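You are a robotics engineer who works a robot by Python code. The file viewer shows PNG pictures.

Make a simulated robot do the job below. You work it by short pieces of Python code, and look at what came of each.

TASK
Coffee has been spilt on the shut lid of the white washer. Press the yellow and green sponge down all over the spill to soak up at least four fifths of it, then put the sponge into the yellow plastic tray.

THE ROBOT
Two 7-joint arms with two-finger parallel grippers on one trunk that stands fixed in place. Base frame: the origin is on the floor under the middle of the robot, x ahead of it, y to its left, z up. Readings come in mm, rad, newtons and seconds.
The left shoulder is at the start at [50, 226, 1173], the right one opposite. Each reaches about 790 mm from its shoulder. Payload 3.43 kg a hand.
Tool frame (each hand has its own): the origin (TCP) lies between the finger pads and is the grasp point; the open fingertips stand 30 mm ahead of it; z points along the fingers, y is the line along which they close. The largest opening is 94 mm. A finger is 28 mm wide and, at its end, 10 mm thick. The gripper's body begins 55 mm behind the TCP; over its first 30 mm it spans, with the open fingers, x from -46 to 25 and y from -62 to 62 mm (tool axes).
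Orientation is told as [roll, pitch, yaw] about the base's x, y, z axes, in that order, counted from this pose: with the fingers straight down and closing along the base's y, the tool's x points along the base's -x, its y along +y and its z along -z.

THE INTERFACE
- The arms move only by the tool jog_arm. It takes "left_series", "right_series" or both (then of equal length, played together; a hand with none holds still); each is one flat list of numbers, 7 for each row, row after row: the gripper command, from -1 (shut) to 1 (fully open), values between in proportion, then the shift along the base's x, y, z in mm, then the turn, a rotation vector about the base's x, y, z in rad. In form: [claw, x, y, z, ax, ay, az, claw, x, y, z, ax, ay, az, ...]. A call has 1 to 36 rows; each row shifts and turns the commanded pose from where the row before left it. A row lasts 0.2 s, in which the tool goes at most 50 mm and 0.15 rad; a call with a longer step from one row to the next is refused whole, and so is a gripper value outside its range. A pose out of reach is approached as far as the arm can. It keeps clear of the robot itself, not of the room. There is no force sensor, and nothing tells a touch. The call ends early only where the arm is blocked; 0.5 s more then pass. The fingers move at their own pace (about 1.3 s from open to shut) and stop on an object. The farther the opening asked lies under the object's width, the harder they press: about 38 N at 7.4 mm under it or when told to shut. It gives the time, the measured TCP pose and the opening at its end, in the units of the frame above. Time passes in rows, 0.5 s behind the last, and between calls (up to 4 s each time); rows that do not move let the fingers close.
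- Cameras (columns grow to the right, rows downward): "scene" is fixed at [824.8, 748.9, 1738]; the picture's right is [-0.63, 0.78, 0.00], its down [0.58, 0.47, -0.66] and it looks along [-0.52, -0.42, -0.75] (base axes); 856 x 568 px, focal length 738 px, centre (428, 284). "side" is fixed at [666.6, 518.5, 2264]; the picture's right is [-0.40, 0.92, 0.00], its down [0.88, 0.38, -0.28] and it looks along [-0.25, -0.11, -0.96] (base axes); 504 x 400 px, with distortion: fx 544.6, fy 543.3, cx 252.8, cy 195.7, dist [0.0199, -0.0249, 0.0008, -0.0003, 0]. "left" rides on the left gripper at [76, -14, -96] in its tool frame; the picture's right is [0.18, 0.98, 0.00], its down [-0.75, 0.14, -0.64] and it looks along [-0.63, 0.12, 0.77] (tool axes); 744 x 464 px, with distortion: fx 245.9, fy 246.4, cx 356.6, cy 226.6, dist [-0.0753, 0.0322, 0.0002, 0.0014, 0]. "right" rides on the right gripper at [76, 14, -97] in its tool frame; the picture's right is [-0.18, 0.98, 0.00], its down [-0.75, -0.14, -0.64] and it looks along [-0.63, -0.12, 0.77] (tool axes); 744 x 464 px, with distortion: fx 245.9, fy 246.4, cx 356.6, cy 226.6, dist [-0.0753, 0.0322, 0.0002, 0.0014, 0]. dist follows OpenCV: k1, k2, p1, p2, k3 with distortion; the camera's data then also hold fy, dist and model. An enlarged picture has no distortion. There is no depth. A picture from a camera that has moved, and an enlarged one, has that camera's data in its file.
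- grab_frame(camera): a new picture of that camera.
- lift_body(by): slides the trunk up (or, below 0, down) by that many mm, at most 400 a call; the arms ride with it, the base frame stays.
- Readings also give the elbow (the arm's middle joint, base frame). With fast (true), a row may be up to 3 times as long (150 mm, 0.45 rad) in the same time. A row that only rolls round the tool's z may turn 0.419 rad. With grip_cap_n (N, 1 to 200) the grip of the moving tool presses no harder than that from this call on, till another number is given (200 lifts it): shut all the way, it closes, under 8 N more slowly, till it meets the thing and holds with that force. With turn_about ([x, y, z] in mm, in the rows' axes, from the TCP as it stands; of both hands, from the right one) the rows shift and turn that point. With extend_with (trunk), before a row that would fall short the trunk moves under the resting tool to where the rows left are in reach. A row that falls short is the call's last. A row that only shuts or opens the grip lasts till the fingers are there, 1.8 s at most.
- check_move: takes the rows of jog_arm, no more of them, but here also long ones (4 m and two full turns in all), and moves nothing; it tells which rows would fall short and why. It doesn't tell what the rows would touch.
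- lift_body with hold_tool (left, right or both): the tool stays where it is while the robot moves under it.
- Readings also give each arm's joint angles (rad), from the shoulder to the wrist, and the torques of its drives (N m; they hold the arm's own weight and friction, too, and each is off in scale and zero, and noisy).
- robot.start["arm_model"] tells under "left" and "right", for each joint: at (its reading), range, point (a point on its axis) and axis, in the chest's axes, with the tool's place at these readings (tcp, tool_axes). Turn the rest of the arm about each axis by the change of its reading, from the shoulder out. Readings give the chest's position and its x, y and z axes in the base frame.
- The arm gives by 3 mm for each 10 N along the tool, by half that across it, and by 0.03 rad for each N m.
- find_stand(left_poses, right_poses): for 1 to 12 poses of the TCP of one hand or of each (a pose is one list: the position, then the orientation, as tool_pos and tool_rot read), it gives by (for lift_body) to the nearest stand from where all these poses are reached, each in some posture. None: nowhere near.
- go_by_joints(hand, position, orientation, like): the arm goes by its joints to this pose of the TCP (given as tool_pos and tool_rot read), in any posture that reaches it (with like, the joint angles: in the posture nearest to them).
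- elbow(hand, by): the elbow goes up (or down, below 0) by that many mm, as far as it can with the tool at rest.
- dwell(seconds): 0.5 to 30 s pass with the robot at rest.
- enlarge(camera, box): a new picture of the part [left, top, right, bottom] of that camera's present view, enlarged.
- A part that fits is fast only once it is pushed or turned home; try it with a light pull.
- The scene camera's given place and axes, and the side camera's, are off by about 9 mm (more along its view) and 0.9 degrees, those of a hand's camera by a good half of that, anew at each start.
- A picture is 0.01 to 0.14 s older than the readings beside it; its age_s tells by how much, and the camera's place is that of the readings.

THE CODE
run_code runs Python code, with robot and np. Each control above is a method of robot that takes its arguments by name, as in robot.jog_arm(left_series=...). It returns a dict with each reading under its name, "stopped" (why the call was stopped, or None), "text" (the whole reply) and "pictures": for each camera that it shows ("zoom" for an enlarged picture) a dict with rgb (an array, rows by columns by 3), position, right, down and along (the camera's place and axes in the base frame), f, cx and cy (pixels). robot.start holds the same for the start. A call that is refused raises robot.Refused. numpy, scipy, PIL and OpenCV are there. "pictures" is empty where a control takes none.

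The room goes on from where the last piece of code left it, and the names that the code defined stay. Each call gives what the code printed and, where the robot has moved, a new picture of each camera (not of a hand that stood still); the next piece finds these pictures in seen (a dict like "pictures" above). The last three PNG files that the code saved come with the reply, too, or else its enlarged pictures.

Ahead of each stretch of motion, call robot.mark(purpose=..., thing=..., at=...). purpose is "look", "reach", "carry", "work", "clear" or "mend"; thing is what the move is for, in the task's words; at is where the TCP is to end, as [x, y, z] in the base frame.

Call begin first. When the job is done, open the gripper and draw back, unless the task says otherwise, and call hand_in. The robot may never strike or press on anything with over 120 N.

Request:
begin()

```text
The code runs in /workdir/runs/start0.
clock: 0.0
left_tool_pos: [294.7, 376.4, 1211.7]
left_tool_rot: [-0.001, -0.001, 0.001]
left_grip_width: 94.3
left_joint angles: [0.234, 2.072, 0.246, 1.958, 2.229, -1.798, 0.468]
left_joint torques: [2.88, 5.36, 4.25, -2.64, 0.15, 0.07, -0.04]
left_elbow: [35.2, 491.3, 1323.8]
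right_tool_pos: [408.2, 33.3, 1272.5]
right_tool_rot: [0.001, -0.001, 0.001]
right_grip_width: 94.1
right_joint angles: [2.192, 0.031, -1.471, 1.115, -1.037, 1.922, -1.929]
right_joint torques: [10.86, 2.99, 4.81, -2.4, 0.07, 0.04, -0.03]
right_elbow: [295.1, -214.8, 1348.0]
trunk travel left (down, up): [-200.0, 67.0]
chest position: [0.3, -0.3, 1173.6]
chest axes: [[1.0, -0.0002, 0.0], [0.0002, 1.0, 0.0], [0.0, 0.0, 1.0]]
at 0 s; pictures: scene, right, left, side
```

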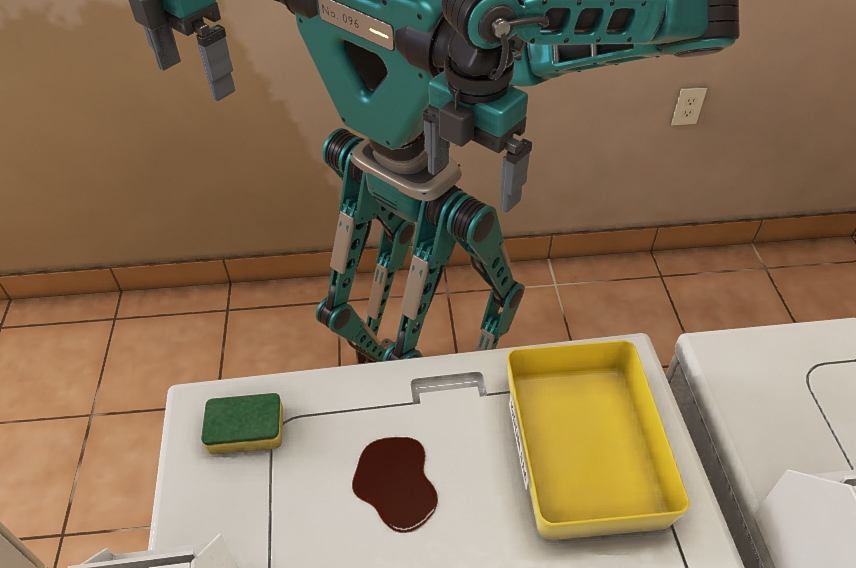

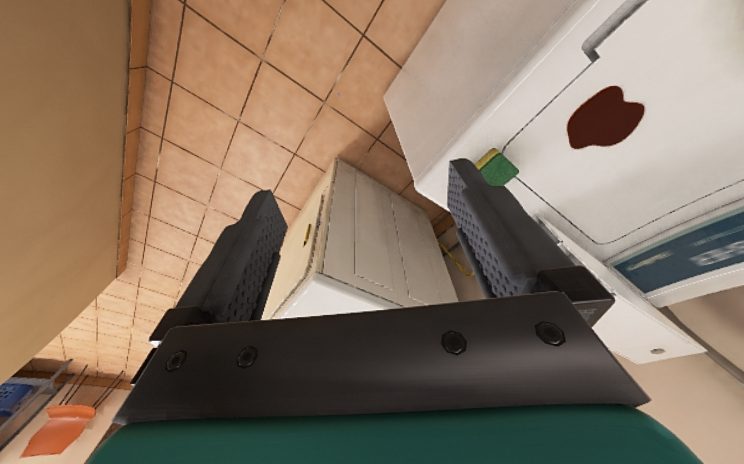

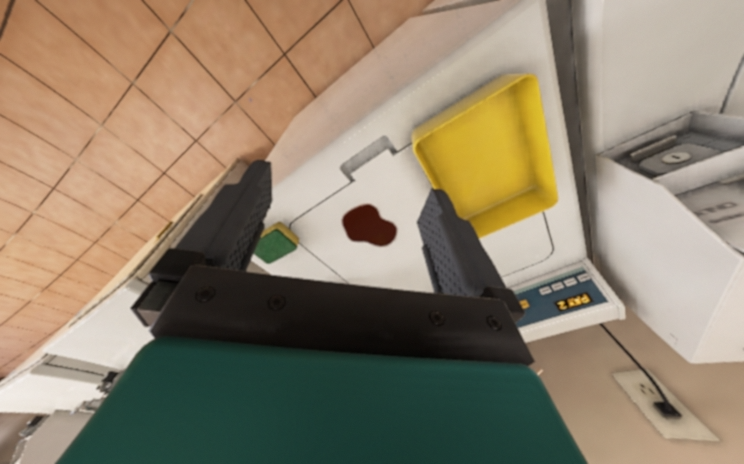

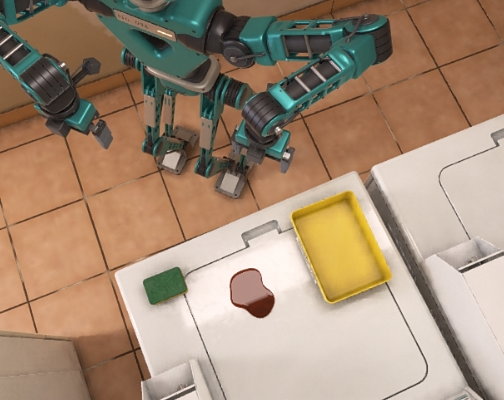

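```python
import json, cv2
from PIL import Image
S=robot.start
print(S.keys())
for k,v in S['pictures'].items():
    print(k,{a:(b if a!='rgb' else b.shape) for a,b in v.items()})
print(S['arm_model'])
Z={}
Z['sp_scene']=robot.enlarge(camera='scene',box=[180,370,320,470])
Z['sp_side']=robot.enlarge(camera='side',box=[125,250,205,320])
Z['sp_right']=robot.enlarge(camera='right',box=[450,125,550,205])
print(Z['sp_scene']['text'])
print({a:(b if a!='rgb' else b.shape) for a,b in Z['sp_scene']['pictures']['zoom'].items()})
```

```text
dict_keys(['stopped', 'text', 'clock', 'left_tool_pos', 'left_tool_rot', 'left_grip_width', 'left_joint angles', 'left_joint torques', 'left_elbow', 'right_tool_pos', 'right_tool_rot', 'right_grip_width', 'right_joint angles', 'right_joint torques', 'right_elbow', 'trunk travel left (down, up)', 'chest position', 'chest axes', 'pictures', 'arm_model'])
scene {'position': array([ 824.8,  748.9, 1738. ]), 'right': array([-0.6288,  0.7775,  0.    ]), 'down': array([ 0.5815,  0.4703, -0.6639]), 'along': array([-0.5162, -0.4175, -0.7478]), 'f': 738.3, 'cx': 428.0, 'cy': 284.0, 'age_s': 0.07, 'rgb': (568, 856, 3)}
right {'position': array([ 331. ,   48.8, 1369.3]), 'right': array([0.1852, 0.9827, 0.0034]), 'down': array([ 0.7526, -0.144 ,  0.6425]), 'along': array([ 0.6319, -0.1164, -0.7663]), 'f': 245.9, 'cx': 356.6, 'cy': 226.6, 'fy': 246.4, 'dist': array([-0.0753,  0.0322,  0.0002,  0.0014,  0.    ]), 'model': 'radial', 'age_s': 0.08, 'rgb': (464, 744, 3)}
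left {'position': array([ 216.9,  358.2, 1307.4]), 'right': array([-1.850e-01,  9.827e-01, -3.000e-04]), 'down': array([0.754 , 0.1422, 0.6414]), 'along': array([ 0.6302,  0.1185, -0.7673]), 'f': 245.9, 'cx': 356.6, 'cy': 226.6, 'fy': 246.4, 'dist': array([-0.0753,  0.0322,  0.0002,  0.0014,  0.    ]), 'model': 'radial', 'age_s': 0.064, 'rgb': (464, 744, 3)}
side {'position': array([ 666.6,  518.5, 2264. ]), 'right': array([-0.4003,  0.9164,  0.    ]), 'down': array([ 0.8805,  0.3846, -0.2771]), 'along': array([-0.2539, -0.1109, -0.9608]), 'f': 544.6, 'cx': 252.8, 'cy': 195.7, 'fy': 543.3, 'dist': array([ 0.0199, -0.0249,  0.0008, -0.0003,  0.    ]), 'model': 'radial', 'age_s': 0.086, 'rgb': (400, 504, 3)}
{'left': {'at': [0.23457, 2.07083, 0.24539, 1.95843, 2.22791, -1.79699, 0.46775], 'range': [[-1.15192, 2.96706], [-0.40143, 2.56563], [-2.56563, 2.56563], [0.03491, 2.51327], [-2.86234, 2.86234], [-2.00713, 2.00713], [-3.00197, 3.00197]], 'point': [[50.0, 161.2, 0.0], [50.0, 225.6, 0.0], [39.8, 305.6, 42.5], [34.0, 489.9, 150.3], [120.6, 463.9, 183.4], [294.4, 376.0, 228.2], [294.4, 376.0, 173.2]], 'axis': [[0.0, -1.0, 0.0], [0.9726, 0.0, 0.2324], [0.1114, -0.8775, -0.4664], [0.434, 0.4652, -0.7715], [-0.8698, 0.4396, -0.2243], [-0.451, -0.8925, -0.0001], [-0.0001, 0.0, 1.0]], 'slides': [False, False, False, False, False, False, False], 'tcp': [294.4, 376.0, 38.2], 'tool_axes': [[-1.0, 0.0002, -0.0001], [0.0002, 1.0, 0.0], [0.0001, 0.0, -1.0]]}, 'right': {'at': [2.19144, 0.03211, -1.47131, 1.11579, -1.03638, 1.92091, -1.92859], 'range': [[-1.15192, 2.96706], [-0.40143, 2.56563], [-2.56563, 2.56563], [0.03491, 2.51327], [-2.86234, 2.86234], [-2.00713, 2.00713], [-3.00197, 3.00197]], 'point': [[50.0, -161.2, 0.0], [50.0, -225.6, 0.0], [124.1, -228.5, 53.0], [296.4, -215.5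, 178.6], [342.2, -142.1, 220.6], [407.9, 33.7, 289.5], [407.9, 33.8, 234.5]], 'axis': [[0.0, -1.0, 0.0], [0.5816, 0.0, -0.8135], [0.813, -0.0321, 0.5813], [-0.5813, -0.0994, 0.8076], [0.3287, 0.8793, 0.3448], [-0.9366, 0.3503, -0.0004], [0.001, 0.0017, -1.0]], 'slides': [False, False, False, False, False, False, False], 'tcp': [408.1, 34.0, 99.5], 'tool_axes': [[-1.0, 0.0002, -0.001], [0.0001, 1.0, 0.0017], [0.001, 0.0017, -1.0]]}}
5.68 times; it has an f, cx and cy of its own
{'position': array([ 824.8,  748.9, 1738. ]), 'right': array([-0.6288,  0.7775,  0.    ]), 'down': array([ 0.5815,  0.4703, -0.6639]), 'along': array([-0.5162, -0.4175, -0.7478]), 'f': 4193.3, 'cx': 1439.0, 'cy': -488.5, 'age_s': 0.07, 'rgb': (568, 856, 3)}
at 0 s; pictures: 002_zoom.png, 003_zoom.png, 004_zoom.png
```

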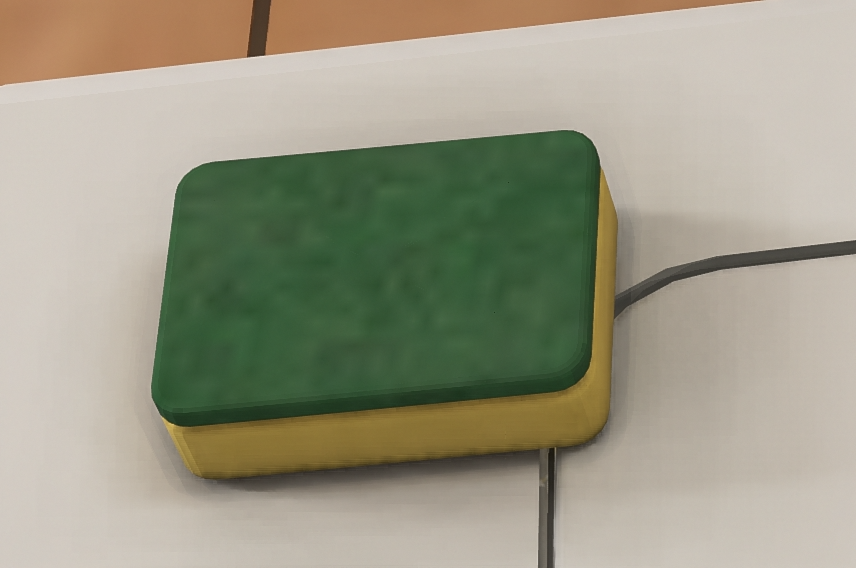

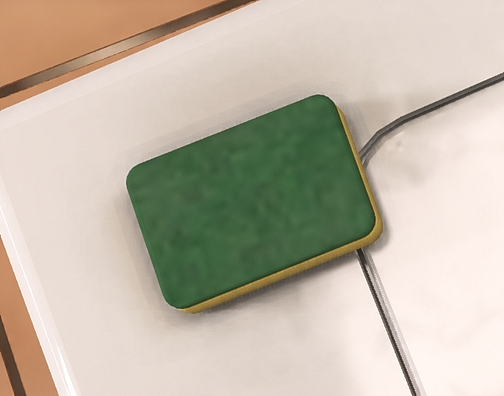

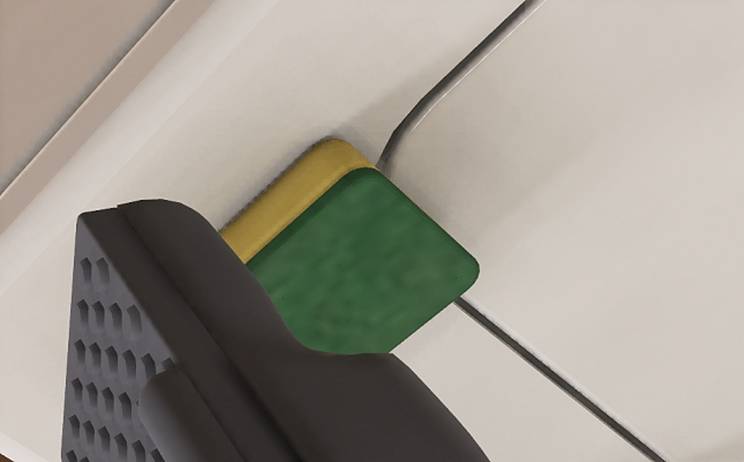

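```python
Z['spill_scene']=robot.enlarge(camera='scene',box=[320,350,520,545])
Z['spill_side']=robot.enlarge(camera='side',box=[205,210,315,330])
Z['spill_right']=robot.enlarge(camera='right',box=[540,10,690,170])
```

```text
at 0 s; pictures: 005_zoom.png, 006_zoom.png, 007_zoom.png
```

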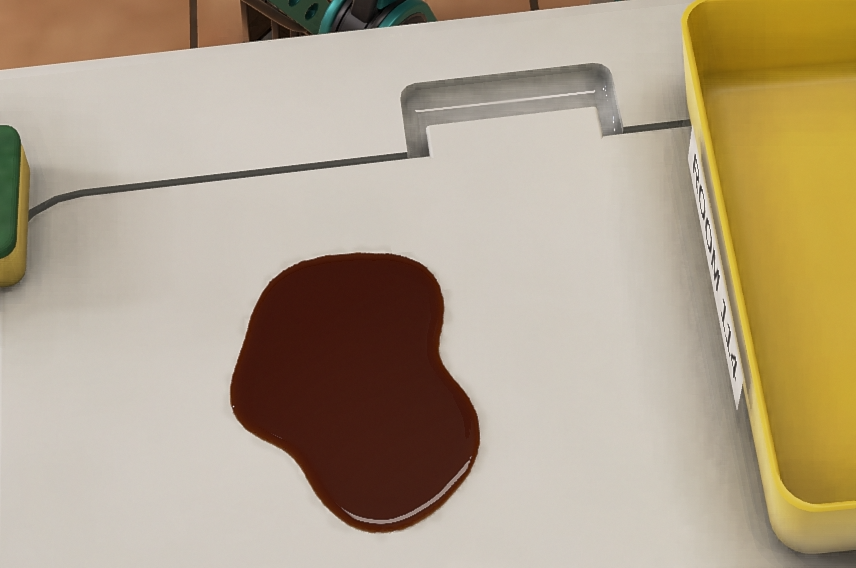

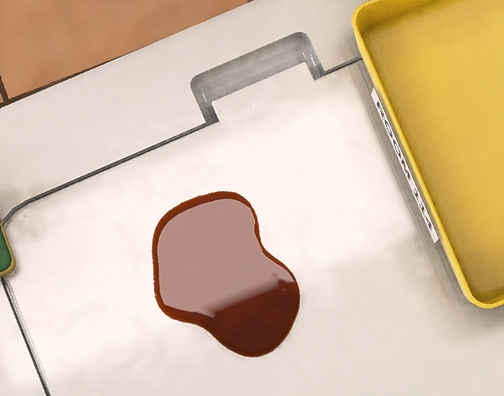

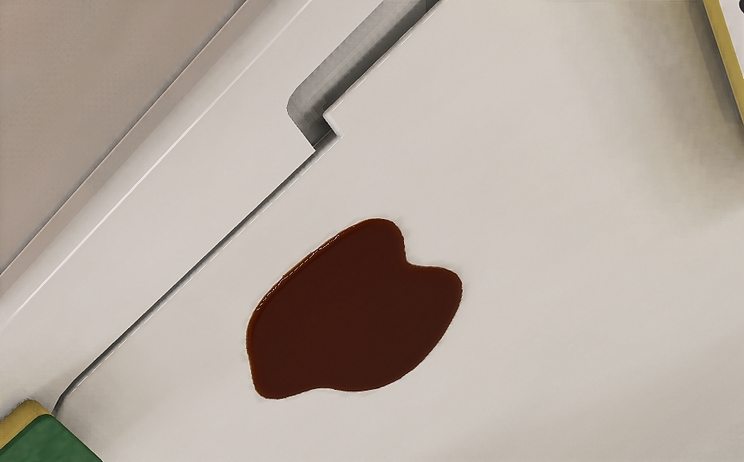

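```python
Z['spill_left']=robot.enlarge(camera='left',box=[320,125,430,255])
Z['sp_left']=robot.enlarge(camera='left',box=[235,205,325,280])
Z['tray_left']=robot.enlarge(camera='left',box=[400,60,580,250])
```

```text
at 0 s; pictures: 008_zoom.png, 009_zoom.png, 010_zoom.png
```

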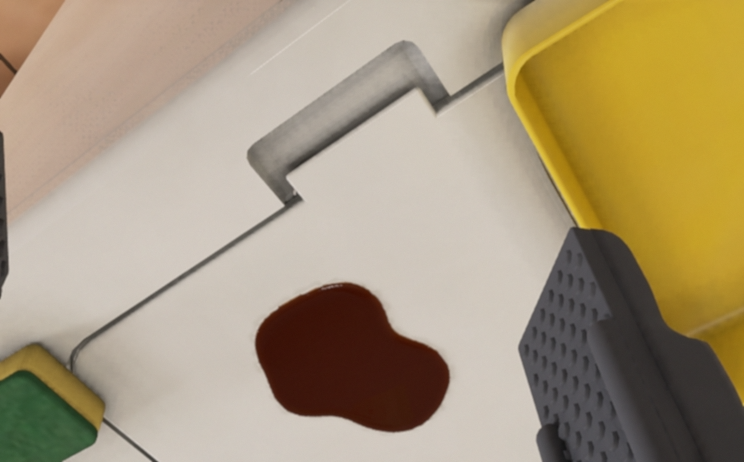

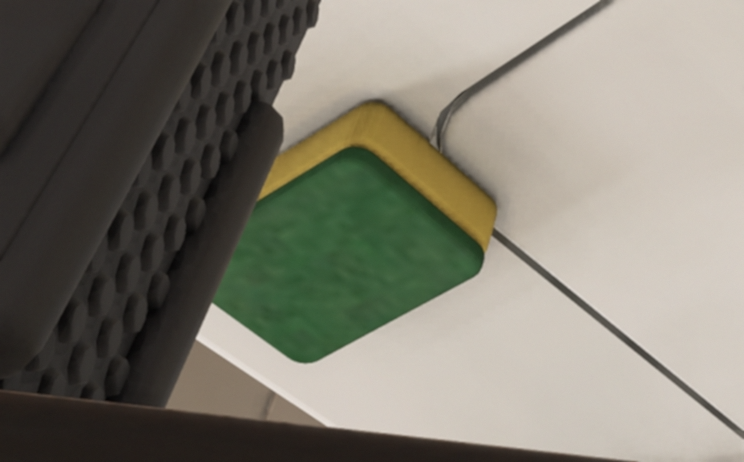

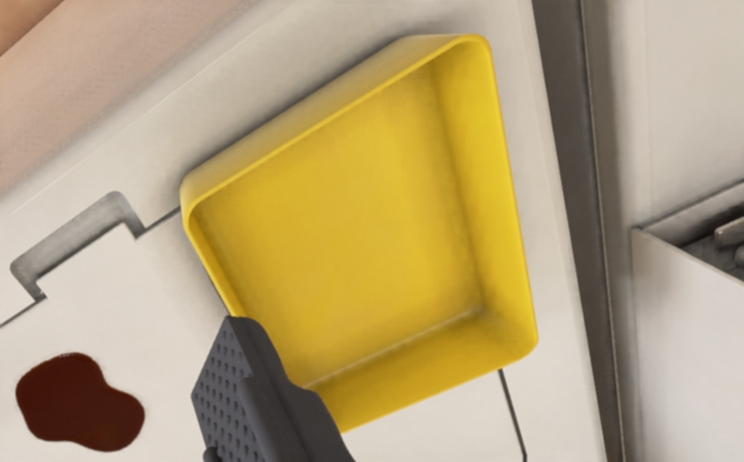

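```python
def P(k): return Z[k]['pictures']['zoom']
def ray(p,u,v):
    if 'dist' in p and p['dist'] is not None and np.any(p['dist']):
        K=np.array([[p['f'],0,p['cx']],[0,p.get('fy',p['f']),p['cy']],[0,0,1]])
        x,y=cv2.undistortPointsIter(np.array([[[u,v]]],float),K,np.array(p['dist'],float),None,None,(3,100,1e-9))[0,0]
    else:
        x=(u-p['cx'])/p['f']; y=(v-p['cy'])/p.get('fy',p['f'])
    d=x*np.array(p['right'])+y*np.array(p['down'])+np.array(p['along'])
    return np.array(p['position'],float),d/np.linalg.norm(d)
def proj(p,X):
    X=np.atleast_2d(X)-np.array(p['position'])
    c=np.stack([X@p['right'],X@p['down'],X@p['along']],1)
    K=np.array([[p['f'],0,p['cx']],[0,p.get('fy',p['f']),p['cy']],[0,0,1]])
    d=np.array(p['dist'],float) if 'dist' in p and p['dist'] is not None else np.zeros(5)
    return cv2.projectPoints(c,np.zeros(3),np.zeros(3),K,d)[0][:,0]
def onz(p,u,v,z):
    o,d=ray(p,u,v); return o+d*(z-o[2])/d[2]
def tri(obs):
    A=np.zeros((3,3));b=np.zeros(3);R=[]
    for p,u,v in obs:
        o,d=ray(p,u,v);M=np.eye(3)-np.outer(d,d);A+=M;b+=M@o;R.append((M,o))
    X=np.linalg.solve(A,b)
    return X.round(1),[round(float(np.linalg.norm(M@(X-o))),1) for M,o in R]
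np.set_printoptions(suppress=True,precision=3,linewidth=150)
def spillmask(p):
    im=p['rgb'].astype(int)
    r,g,b=im[...,0],im[...,1],im[...,2]
    m=((r<140)&(r>g*1.6+5)&(g<70)).astype(np.uint8)
    n,l,st,ce=cv2.connectedComponentsWithStats(m)
    i=1+np.argmax(st[1:,4])
    c=max(cv2.findContours((l==i).astype(np.uint8),cv2.RETR_EXTERNAL,cv2.CHAIN_APPROX_NONE)[0],key=cv2.contourArea)[:,0]
    return c
C={k:spillmask(P(k)) for k in ['spill_scene','spill_side','spill_right','spill_left']}
for z in [880,900,920,940]:
    print(z)
    for k,c in C.items():
        W=np.array([onz(P(k),u,v,z) for u,v in c[::3]])[:,:2].astype(np.float32)
        M=cv2.moments(W); print(' ',k,round(M['m10']/M['m00'],1),round(M['m01']/M['m00'],1),round(M['m00']))
# notch corners
print(tri([(P('spill_scene'),430,156),(P('spill_side'),219,122),(P('spill_right'),339,136),(P('spill_left'),303,200)]))
print(tri([(P('spill_scene'),426,126),(P('spill_side'),211,101),(P('spill_right'),323,114),(P('spill_left'),286,177)]))
print(tri([(P('spill_scene'),603,137),(P('spill_side'),314,80),(P('spill_left'),437,113)]))
print(tri([(P('spill_right'),339,136),(P('spill_left'),303,200)]))
print(tri([(P('spill_right'),323,114),(P('spill_left'),286,177)]))
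```

```text
880
  spill_scene 515.1 446.1 9808
  spill_side 535.9 456.7 9616
  spill_right 561.3 501.8 11565
  spill_left 566.1 453.2 10449
900
  spill_scene 522.3 453.1 9356
  spill_side 537.8 457.6 9340
  spill_right 551.9 483.3 10639
  spill_left 549.8 448.7 9494
920
  spill_scene 529.5 460.2 8915
  spill_side 539.7 458.5 9068
  spill_right 542.5 464.8 9752
  spill_left 533.4 444.3 8585
940
  spill_scene 536.7 467.2 8485
  spill_side 541.6 459.4 8800
  spill_right 533.1 446.3 8903
  spill_left 517.1 439.8 7721
(array([432.5, 408.6, 920.8]), [8.4, 4.8, 4.8, 12.0])
(array([420.7, 396.9, 920.5]), [8.2, 3.9, 4.1, 10.9])
(array([373.4, 460.9, 912.4]), [8.6, 3.9, 9.3])
(array([426.7, 397.1, 937.1]), [5.2, 5.2])
(array([416.1, 386.7, 935.5]), [4.4, 4.4])
at 0 s; pictures: none, as the robot has not moved
```

```python
Z['gl_scene']=robot.enlarge(camera='scene',box=[400,85,560,220])
Z['gr_scene']=robot.enlarge(camera='scene',box=[115,0,265,110])
Z['gl_side']=robot.enlarge(camera='side',box=[225,110,305,180])
for k,pos in [('gl_scene',S['left_tool_pos']),('gr_scene',S['right_tool_pos']),('gl_side',S['left_tool_pos'])]:
    im=P(k)['rgb'].copy()
    pts=[np.array(pos)+[dx,sy*y,-30] for sy in(-1,1) for y in (47,57) for dx in(-14,14)]
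    for u,v in proj(P(k),np.array(pts)):
        cv2.circle(im,(int(round(u)),int(round(v))),3,(255,0,0),-1)
    Image.fromarray(im).save(k+'.png')
for k,pts in [('sp_scene',[(178,166),(600,127),(590,380),(150,416)]),('sp_side',[(121,171),(330,89),(381,231),(169,312)])]:
    for z in (950,960):
        W=np.array([onz(P(k),u,v,z) for u,v in pts]);print(k,z,W.mean(0),np.linalg.norm(W-np.roll(W,1,0),axis=1),np.degrees(np.arctan2(*(W[1]-W[0]+W[2]-W[3])[[1,0]])))
```

```text
sp_scene 950 [595.622 268.734 950.   ] [62.266 92.346 63.85  92.042] 134.80396357665987
sp_scene 960 [598.53  274.828 960.   ] [61.475 91.174 63.04  90.874] 134.80396357665987
sp_side 950 [609.06  263.394 950.   ] [63.489 94.307 64.819 94.165] 134.97426013266505
sp_side 960 [609.498 265.336 960.   ] [63.006 93.589 64.326 93.449] 134.97426013266502
at 0 s; pictures: gl_scene.png, gr_scene.png, gl_side.png
```

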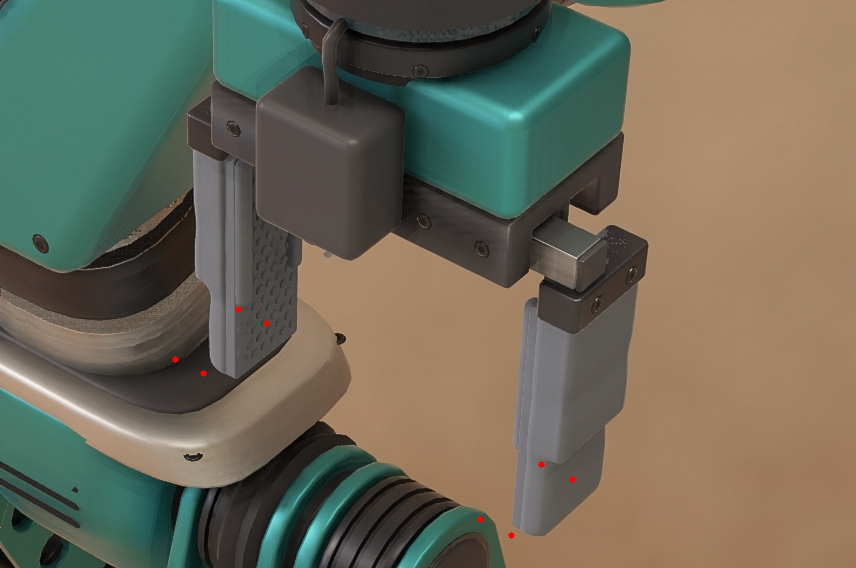

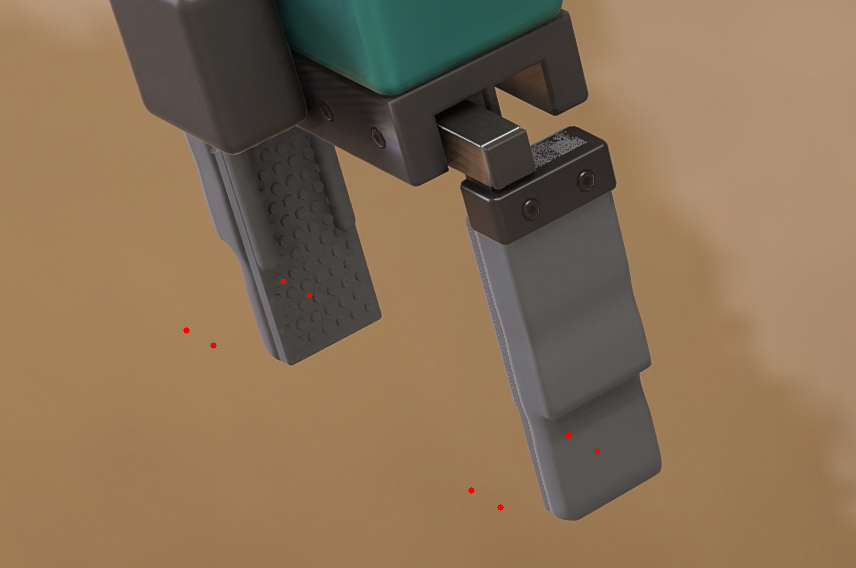

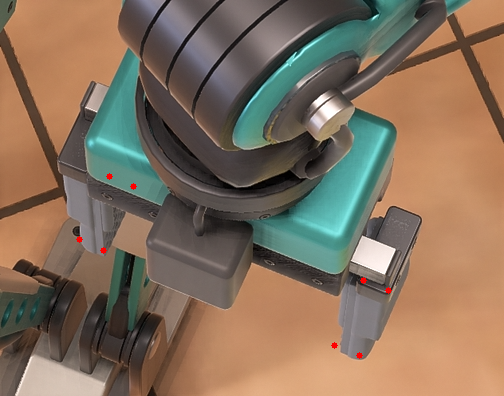

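```python
Z['gr_side']=robot.enlarge(camera='side',box=[45,90,125,155])
Z['box_side']=robot.enlarge(camera='side',box=[100,250,290,400])
Z['box_right']=robot.enlarge(camera='right',box=[470,140,744,400])
```

```text
at 0 s; pictures: 014_zoom.png, 015_zoom.png, 016_zoom.png
```

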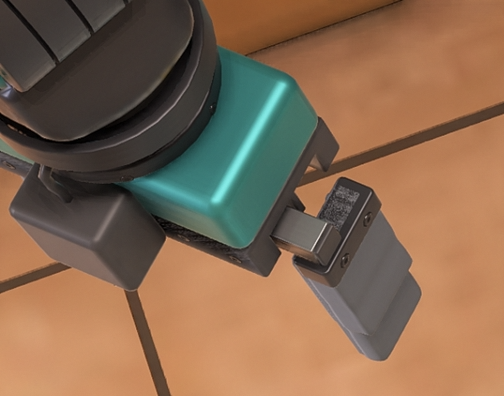

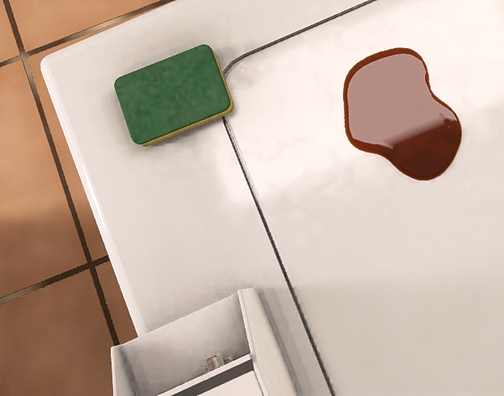

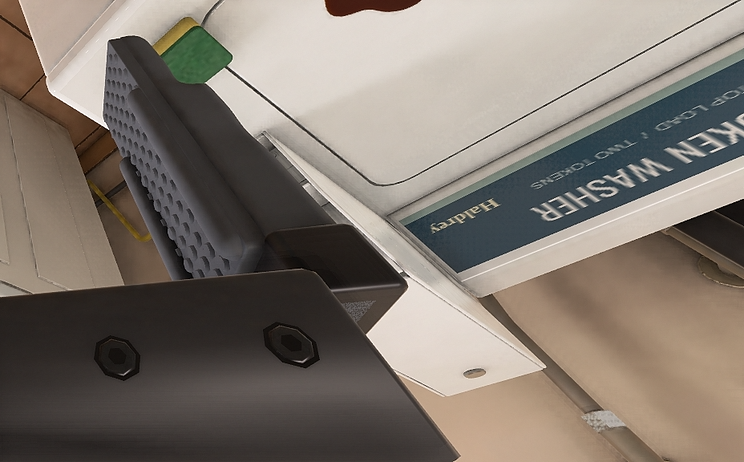

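```python
Z['fl1']=robot.enlarge(camera='left',box=[170,145,330,290])
Z['fl2']=robot.enlarge(camera='left',box=[380,175,540,320])
Z['tray_scene']=robot.enlarge(camera='scene',box=[470,325,720,560])
```

```text
at 0 s; pictures: 017_zoom.png, 018_zoom.png, 019_zoom.png
```

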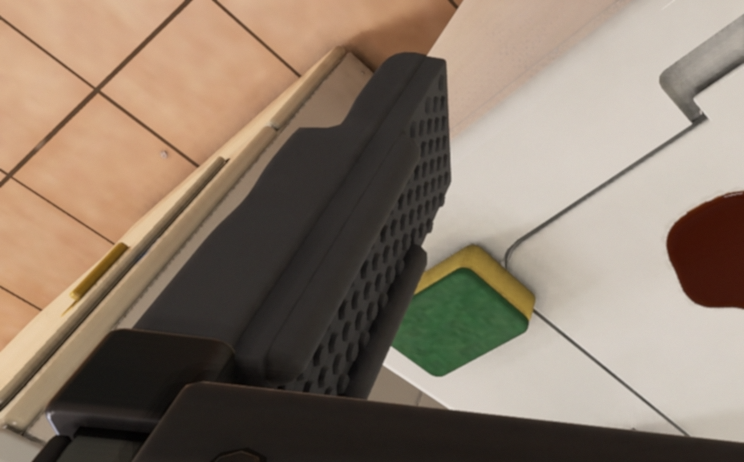

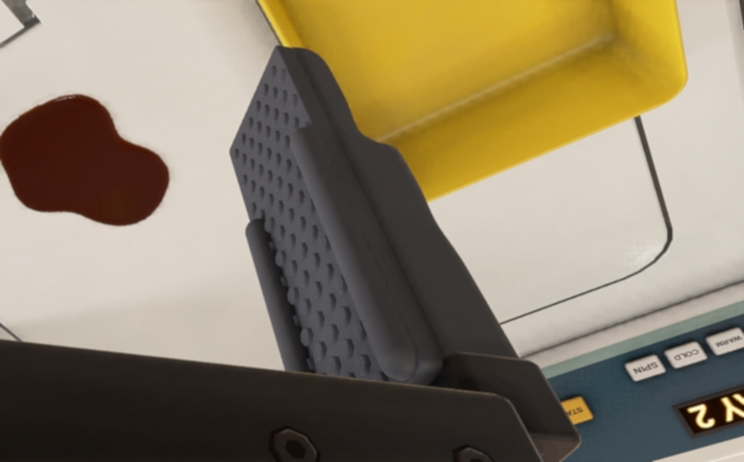

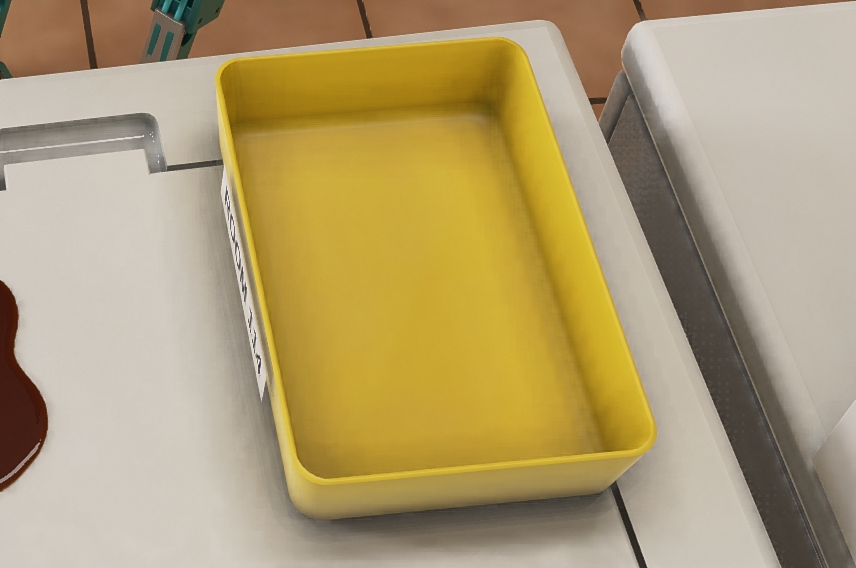

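```python
from scipy.spatial.transform import Rotation as Rot
from scipy.optimize import least_squares
from scipy.spatial import cKDTree
R0=np.diag([-1.,1,-1])
def toolR(rpy): return Rot.from_euler('xyz',rpy).as_matrix()@R0
CAMS=['scene','side','left','right']
def camof(k):
    if k in CAMK: return CAMK[k]
    return k.split('_')[-1]
CAMK={'fl1':'left','fl2':'left'}
def corr(p,c):
    # c: 6 params in the camera's own axes
    A=np.stack([p['right'],p['down'],p['along']],1)
    A2=A@Rot.from_rotvec(c[3:]).as_matrix()
    q=dict(p);q['position']=np.array(p['position'])+A@c[:3];q['right'],q['down'],q['along']=A2.T
    return q
def onzs(p,uv,z):
    uv=np.asarray(uv,float)
    d=((uv[:,:1]-p['cx'])/p['f'])*p['right']+((uv[:,1:]-p['cy'])/p.get('fy',p['f']))*p['down']+p['along']
    return p['position']+d*((z-p['position'][2])/d[:,2:])
def tp(hand,v,rd=S): return np.array(rd[hand+'_tool_pos'])+toolR(rd[hand+'_tool_rot'])@np.array(v,float)
known=[('gl_scene',(266.5,357),tp('left',[0,-47,30]),4),('gl_scene',(572,515),tp('left',[0,56,30]),6),
('gr_scene',(336,341.5),tp('right',[0,-47,30]),5),('gr_scene',(618,496),tp('right',[0,56,30]),7),
('gl_side',(100,254),tp('left',[-13,-47,30]),4),('gl_side',(364,360),tp('left',[-13,56,30]),4),
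('gr_side',(403,326),tp('right',[0,56,30]),4),
('fl1',(448,121),tp('left',[0,-47,30]),8),('fl2',(254,98),tp('left',[0,47,30]),8),]
for k,uv,X,s in known: print(k,uv,proj(P(k),X)[0])
print(proj(P('fl1'),np.array([tp('left',[x,-47,30]) for x in(14,-14)])),proj(P('fl2'),np.array([tp('left',[x,47,30]) for x in(14,-14)])))
print(proj(P('box_right'),np.array([tp('right',[x,47,30]) for x in(14,-14)])))
feat=[[('spill_scene',430,156),('spill_side',219,122),('spill_right',339,136),('spill_left',303,200)],
[('spill_scene',426,126),('spill_side',211,101),('spill_right',323,114),('spill_left',286,177)],
[('spill_scene',603,137),('spill_side',314,80),('spill_left',437,113)],
[('spill_scene',596,107),('spill_side',306,61),('spill_left',418,87)]]
def polydist(W,Q):
    t=cKDTree(Q);_,i=t.query(W);n=len(Q)
    T=Q[(i+4)%n]-Q[(i-4)%n];T/=np.linalg.norm(T,axis=1,keepdims=True)
    D=W-Q[i];return D[:,0]*T[:,1]-D[:,1]*T[:,0]
# sponge top outline lines
def res(x):
    c={k:x[6*i:6*i+6] for i,k in enumerate(CAMS)};z=x[24];r=[]
    for k in CAMS:
        s=(5,0.009) if k in('scene','side') else (3,0.005)
        r+=list(c[k][:3]/(np.array([1,1,1.6])*s[0]))+list(c[k][3:]/s[1])
    Q=lambda k:corr(P(k),c[camof(k)])
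    for k,uv,X,s in known: r+=list((proj(Q(k),X)[0]-uv)/s)
    for f in feat:
        W=np.array([onzs(Q(k),[[u,v]],z)[0,:2] for k,u,v in f]);r+=list(((W-W.mean(0))/1.0).ravel())
    ref=onzs(Q('spill_scene'),C['spill_scene'],z)[:,:2]
    for k in ['spill_side','spill_right','spill_left']:
        r+=list(polydist(onzs(Q(k),C[k][::25],z)[:,:2],ref)/1.2)
    # sponge top corners
    zt=x[25]
    a=onzs(Q('sp_scene'),[(178,166),(602,127),(590,378),(150,414)],zt);b=onzs(Q('sp_side'),[(121,171),(330,89),(381,231),(169,312)],zt)
    r+=list((a-b)[:,:2].ravel()/1.5)
    return np.array(r)
x0=np.r_[np.zeros(24),925,955]
sol=least_squares(res,x0,x_scale=np.r_[np.tile([1,1,1,.002,.002,.002],4),1,1])
x=sol.x;print(x[:24].reshape(4,6),x[24:],sol.cost,len(sol.fun));print(np.sqrt(np.diag(np.linalg.inv(sol.jac.T@sol.jac)))[24:])
CC={k:x[6*i:6*i+6] for i,k in enumerate(CAMS)}
Q=lambda k:corr(P(k),CC[camof(k)])
print(sol.fun[24:42])
```

```text
gl_scene (266.5, 357) [234.683 347.988]
gl_scene (572, 515) [538.931 505.579]
gr_scene (336, 341.5) [261.073 320.064]
gr_scene (618, 496) [546.198 476.692]
gl_side (100, 254) [103.912 247.322]
gl_side (364, 360) [357.336 351.452]
gr_side (403, 326) [392.922 311.729]
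fl1 (448, 121) [484.526 122.4  ]
fl2 (254, 98) [288.984 101.017]
[[484.115  53.568]
 [484.889 183.191]] [[317.493  41.738]
 [263.576 153.847]]
[[ 79.948  32.96 ]
 [ 78.885 105.877]]
[[  0.365   2.38  -14.266   0.003  -0.012  -0.004]
 [ -0.994   0.974  -1.018   0.004  -0.001   0.006]
 [  6.071   0.57   -3.279  -0.003   0.004   0.004]
 [  0.523  -3.589   6.873   0.005  -0.006  -0.005]] [916.892 945.008] 23.47997102698966 139
[1.976 2.557]
[ 1.151  0.321 -0.37  -0.185  0.222 -0.073 -0.362 -0.147  1.907  0.681 -0.654 -0.181 -1.284  0.072  0.745 -0.04  -0.397 -0.21 ]
at 0 s; pictures: none, as the robot has not moved
```

```python
ZL=x[24];ZT=x[25]
for k,pts in [('sp_scene',[(178,166),(602,127),(590,378),(150,414)]),('sp_side',[(121,171),(330,89),(381,231),(169,312)])]:
    W=onzs(Q(k),pts,ZT);print(k,W.mean(0),np.linalg.norm(W-np.roll(W,1,0),axis=1),np.degrees(np.arctan2(*(W[1]-W[0]+W[2]-W[3])[[1,0]])))
SPILL=onzs(Q('spill_scene'),C['spill_scene'],ZL)[:,:2]
M=cv2.moments(SPILL.astype(np.float32));sc=np.array([M['m10'],M['m01']])/M['m00'];print(sc,M['m00'],cv2.minAreaRect(SPILL.astype(np.float32)))
def ortho(p,z,x0=250,x1=850,y0=150,y1=850,s=1.2):
    xs=np.arange(x1,x0,-1/s);ys=np.arange(y1,y0,-1/s)
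    X,Y=np.meshgrid(xs,ys,indexing='ij')
    uv=proj(p,np.stack([X.ravel(),Y.ravel(),np.full(X.size,z)],1)).reshape(*X.shape,2).astype(np.float32)
    im=cv2.remap(p['rgb'],uv[...,0],uv[...,1],cv2.INTER_LINEAR)
    for xx in range(int(np.ceil(x0/50))*50,int(x1),50):
        r=int((x1-xx)*s);cv2.line(im,(0,r),(12,r),(0,0,255),1);cv2.putText(im,str(xx),(14,r+4),0,0.4,(0,0,255),1)
    for yy in range(int(np.ceil(y0/50))*50,int(y1),50):
        c=int((y1-yy)*s);cv2.line(im,(c,0),(c,12),(0,0,255),1);cv2.putText(im,str(yy),(c-12,24),0,0.4,(0,0,255),1)
    return im
SP={k:corr(S['pictures'][k],CC[k]) for k in CAMS}
Image.fromarray(ortho(SP['scene'],ZL)).save('o1.png');Image.fromarray(ortho(SP['side'],ZL)).save('o2.png')
# tray rim corners
for a,b,c in [((220,64),(293,208),(182,215)),((517,38),(352,190),(487,35)),((655,445),(391,279),(540,352)),((305,484),(328,304),None)]:
    o=[(Q('tray_scene'),*a),(SP['side'],*b)]+([(Q('tray_left'),*c)] if c else [])
    print(tri(o))
print('box',tri([(SP['scene'],220,535),(Q('box_side'),250,289),(Q('box_right'),265,131)]))
```

```text
sp_scene [605.19  257.567 945.008] [63.313 94.945 64.845 94.192] 135.20024163931603
sp_side [605.687 257.301 945.008] [63.864 94.809 65.198 94.648] 134.67341525315402
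[537.202 453.747] 9242.607953147031 ((542.4633178710938, 453.5781555175781), (127.7906723022461, 96.86141204833984), 54.212982177734375)
(array([324.4, 468.4, 979.9]), [6.1, 9.8, 5.1])
(array([215.3, 584.6, 979.5]), [0.6, 1.5, 0.9])
(array([380.4, 747.2, 977.3]), [0.6, 2.7, 2.6])
(array([494.3, 632.5, 971.2]), [1.2, 1.2])
box (array([722.9, 378.1, 945.6]), [19.9, 19.3, 12.3])
at 0 s; pictures: o1.png, o2.png
```

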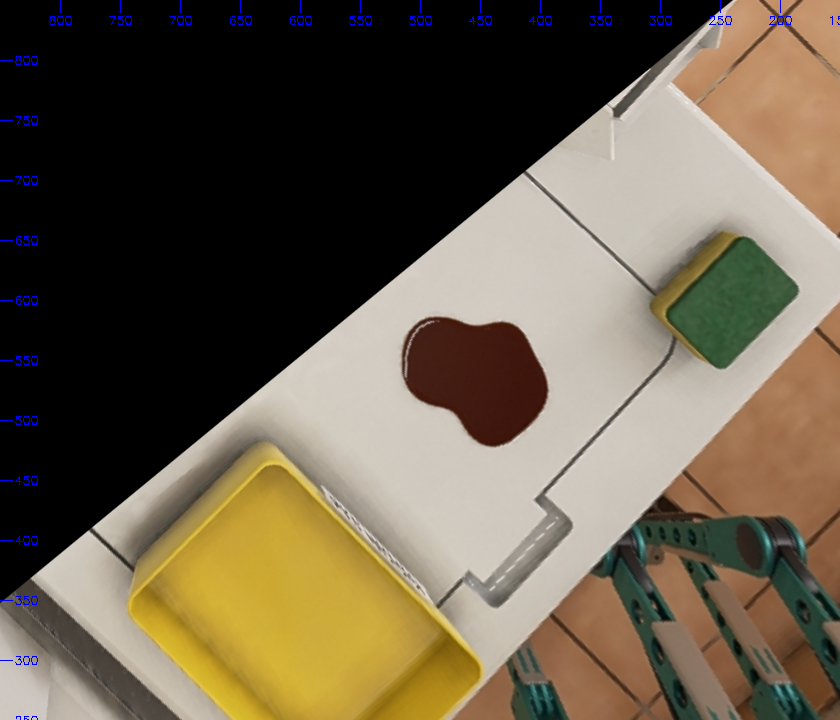

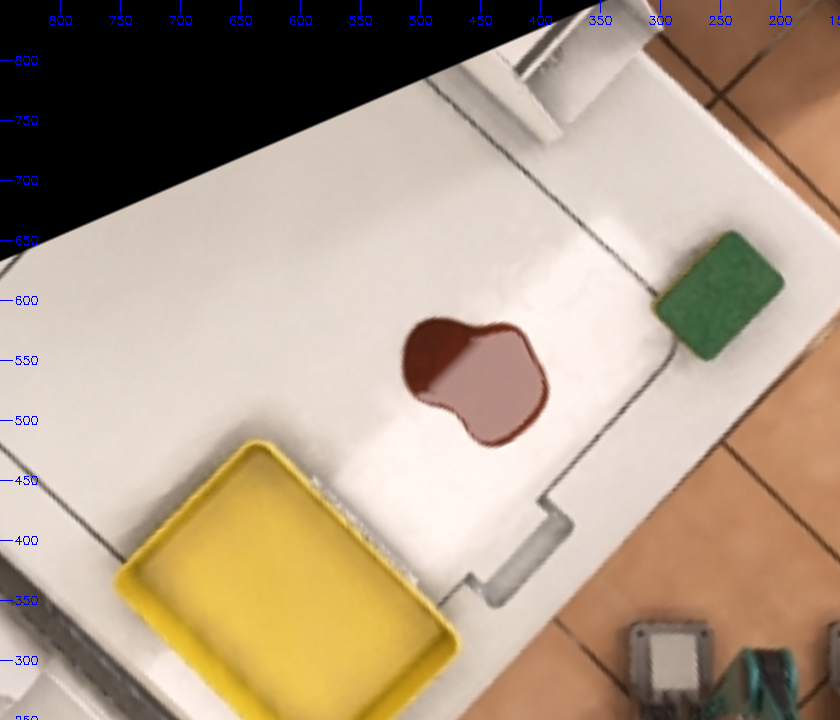

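```python
cmd={'p':np.array(S['left_tool_pos'],float),'R':Rot.from_euler('xyz',S['left_tool_rot'])}
def smooth(n):
    t=np.linspace(0,1,n+1);return 0.5-0.5*np.cos(np.pi*t)
def bez(pts,s):
    pts=[np.array(p,float) for p in pts]
    t=np.linspace(0,1,400)[:,None]
    q=[np.tile(p,(400,1)) for p in pts]
    while len(q)>1:q=[(1-t)*a+t*b for a,b in zip(q[:-1],q[1:])]
    q=q[0];L=np.r_[0,np.cumsum(np.linalg.norm(np.diff(q,axis=0),axis=1))]
    if L[-1]<1e-9:return np.tile(pts[0],(len(s),1))
    return np.stack([np.interp(s*L[-1],L,q[:,i]) for i in range(3)],1)
def seg(st,pts,n,g,rpy=None):
    s=smooth(n);W=bez([st['p']]+list(pts),s)
    R1=st['R'] if rpy is None else Rot.from_euler('xyz',rpy)
    rv=(R1*st['R'].inv()).as_rotvec()
    gs=np.full(n,g) if np.isscalar(g) else np.linspace(g[0],g[1],n+1)[1:]
    rows=[[gs[i],*(W[i+1]-W[i]),*(rv*(s[i+1]-s[i]))] for i in range(n)]
    return rows,{'p':W[-1],'R':R1}
def flat(rows): return [float(v) for r in rows for v in r]
def show(r):
    print('stopped',r['stopped'],'t',r['clock'],'pos',r['left_tool_pos'],'rot',r['left_tool_rot'],'w',r['left_grip_width'],'\n tq',r['left_joint torques'],'q',r['left_joint angles'],'elbow',r['left_elbow'],'chest',r['chest position'],'\n meas-cmd',np.array(r['left_tool_pos'])-cmd['p'])
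YAW=np.radians(-45)
rows,st=seg(cmd,[[605.4,257.4,1150],[605.4,257.4,1025]],15,1,[0,0,YAW])
print(np.abs(np.array(rows)).max(0),max(np.linalg.norm(r[1:4]) for r in rows))
r2,s2=seg(st,[[605.4,257.4,958]],3,1)
r3,s3=seg(s2,[[605,257,1020],[520,420,1020],[520,420,950]],5,1)
r4,s4=seg(s3,[[560,480,950]],2,1)
r5,s5=seg(s4,[[560,480,1080],[360,610,1100],[360,610,960]],6,1)
print(robot.check_move(left_series=flat(rows+r2+r3+r4+r5))['text'])
```

```text
[ 1.    36.892 14.13  24.02   0.     0.     0.082] 42.48445723216673
left hand would fall short: row 11, 12, 13, 14, 15, 16, 17, 18, 19, 20, 25 (row 11: joint 1, 2 at its end (1 is at the shoulder); short by 19.0 mm and 0.035 rad; another posture of the arm reaches the last pose; with extend_with the robot looks for a place from which the rows are in reach)
at 0 s; pictures: scene, side
```

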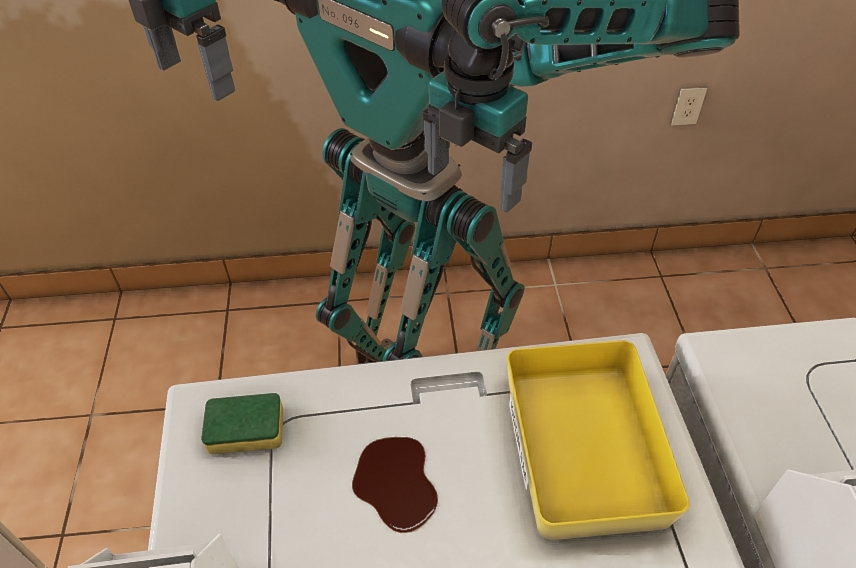

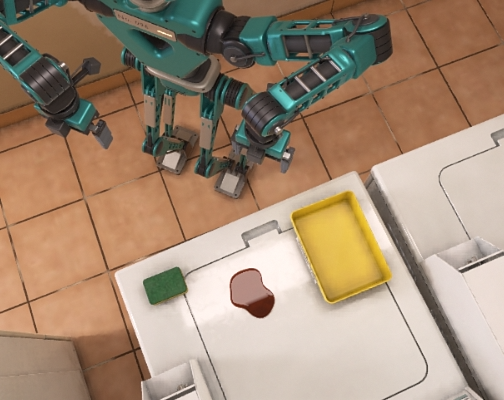

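```python
AM=S['arm_model']['left'];CH=np.array(S['chest position'])
lo,hi=np.array(AM['range']).T
def fk(q,ch=CH,full=False):
    R=np.eye(3);t=np.zeros(3);pts=[];ax=[]
    for i in range(7):
        a=np.array(AM['axis'][i]);a/=np.linalg.norm(a);p=np.array(AM['point'][i])
        pts.append(R@p+t+ch);ax.append(R@a)
        Ri=Rot.from_rotvec(a*(q[i]-AM['at'][i])).as_matrix()
        t=R@(p-Ri@p)+t;R=R@Ri
    pos=R@np.array(AM['tcp'])+t+ch;Rt=R@np.array(AM['tool_axes']).T
    return (pos,Rt,np.array(pts),np.array(ax)) if full else (pos,Rt)
def ik(p,rpy,q0,ez=None,w=0.5):
    Rt=toolR(rpy)
    def f(q):
        a,R,pts,ax=fk(q,full=True)
        r=np.r_[a-p,200*Rot.from_matrix(R@Rt.T).as_rotvec(),w*(q-q0)]
        if ez is not None:r=np.r_[r,0.3*(pts[3][2]-ez)]
        return r
    s=least_squares(f,np.clip(q0,lo+.01,hi-.01),bounds=(lo,hi))
    return s.x,np.linalg.norm(s.fun[:6])
q0=np.array(S['left_joint angles'])
for name,p in [('pre',[605,257,1025]),('grasp',[605,257,958]),('spill',[540,455,955]),('tray',[360,610,960]),('trayup',[380,600,1050])]:
    print(name)
    q=q0
    for ez in [1320,1280,1240,1200,1160,1120]:
        q,e=ik(np.array(p),[0,0,YAW],np.array([1.0,1.2,-0.8,1.0,2.0,-1.6,0]) if ez==1320 else q,ez)
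        print('  ',ez,q.round(2),round(e,1),fk(q,full=True)[2][3].round())
```

```text
pre
   1320 [ 2.03  0.32 -2.57  0.93  2.45 -1.26 -0.55] 3.7 [ 319.  311. 1287.]
   1280 [ 2.    0.32 -2.53  0.89  2.43 -1.3  -0.55] 0.0 [ 323.  310. 1280.]
   1240 [ 1.84  0.45 -2.05  0.89  1.99 -1.46 -0.43] 0.0 [ 324.  341. 1240.]
   1200 [ 1.67  0.49 -1.63  0.89  1.65 -1.62 -0.39] 0.0 [ 326.  351. 1200.]
   1160 [ 1.5   0.47 -1.22  0.89  1.31 -1.78 -0.41] 0.0 [ 329.  346. 1160.]
   1120 [ 1.33  0.37 -0.76  0.89  0.9  -1.94 -0.49] 0.0 [ 334.  322. 1120.]
grasp
   1320 [ 1.92  0.33 -2.57  0.97  2.4  -1.13 -0.52] 6.8 [ 329.  315. 1259.]
   1280 [ 1.91  0.32 -2.57  0.93  2.42 -1.15 -0.54] 3.1 [ 331.  311. 1254.]
   1240 [ 1.85  0.36 -2.43  0.9   2.3  -1.21 -0.51] 0.0 [ 332.  320. 1240.]
   1200 [ 1.69  0.47 -1.98  0.9   1.88 -1.37 -0.41] 0.0 [ 329.  346. 1200.]
   1160 [ 1.52  0.5  -1.56  0.9   1.55 -1.53 -0.39] 0.0 [ 327.  353. 1160.]
   1120 [ 1.35  0.46 -1.15  0.9   1.21 -1.69 -0.42] 0.0 [ 325.  345. 1120.]
spill
   1320 [ 1.99  0.78 -2.57  1.06  2.2  -1.17 -0.8 ] 4.6 [ 260.  432. 1250.]
   1280 [ 1.98  0.78 -2.57  1.04  2.22 -1.17 -0.81] 2.2 [ 262.  431. 1248.]
   1240 [ 1.95  0.8  -2.49  1.02  2.17 -1.2  -0.8 ] 0.0 [ 262.  434. 1240.]
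   1200 [ 1.75  0.91 -2.02  1.02  1.83 -1.36 -0.72] 0.0 [ 251.  453. 1200.]
   1160 [ 1.5   0.94 -1.55  1.02  1.55 -1.52 -0.71] 0.0 [ 246.  458. 1160.]
   1120 [ 1.26  0.9  -1.07  1.02  1.27 -1.68 -0.73] 0.0 [ 246.  452. 1120.]
tray
   1320 [-0.58  2.26 -0.44  1.33  2.68 -0.9  -1.39] 0.0 [ 168.  465. 1320.]
   1280 [-0.42  2.01 -0.23  1.33  2.2  -1.07 -1.14] 0.0 [ 118.  502. 1280.]
   1240 [-0.34  1.83 -0.08  1.33  1.93 -1.24 -1.05] 0.0 [  95.  519. 1240.]
   1200 [-0.37  1.68  0.16  1.33  1.72 -1.39 -1.01] 0.0 [  82.  527. 1200.]
   1160 [-1.15  1.59  1.06  1.34  1.6  -1.48 -1.  ] 0.8 [  77.  529. 1175.]
   1120 [-1.15  1.58  1.07  1.35  1.59 -1.48 -0.99] 3.0 [  73.  529. 1173.]
trayup
   1320 [ 2.53  1.33 -2.57  1.21  1.77 -1.63 -1.01] 9.8 [ 111.  518. 1231.]
   1280 [ 2.56  1.36 -2.57  1.24  1.74 -1.63 -1.  ] 6.4 [ 106.  520. 1227.]
   1240 [ 2.58  1.39 -2.57  1.26  1.72 -1.64 -0.99] 2.4 [ 100.  522. 1221.]
   1200 [ 2.29  1.45 -2.17  1.28  1.61 -1.7  -0.98] 0.0 [  98.  525. 1200.]
   1160 [ 1.09  1.43 -0.77  1.28  1.41 -1.86 -0.99] 0.0 [ 107.  524. 1160.]
   1120 [ 0.73  1.29 -0.21  1.28  1.19 -2.01 -1.03] 0.3 [ 123.  516. 1122.]
at 0 s; pictures: none, as the robot has not moved
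```

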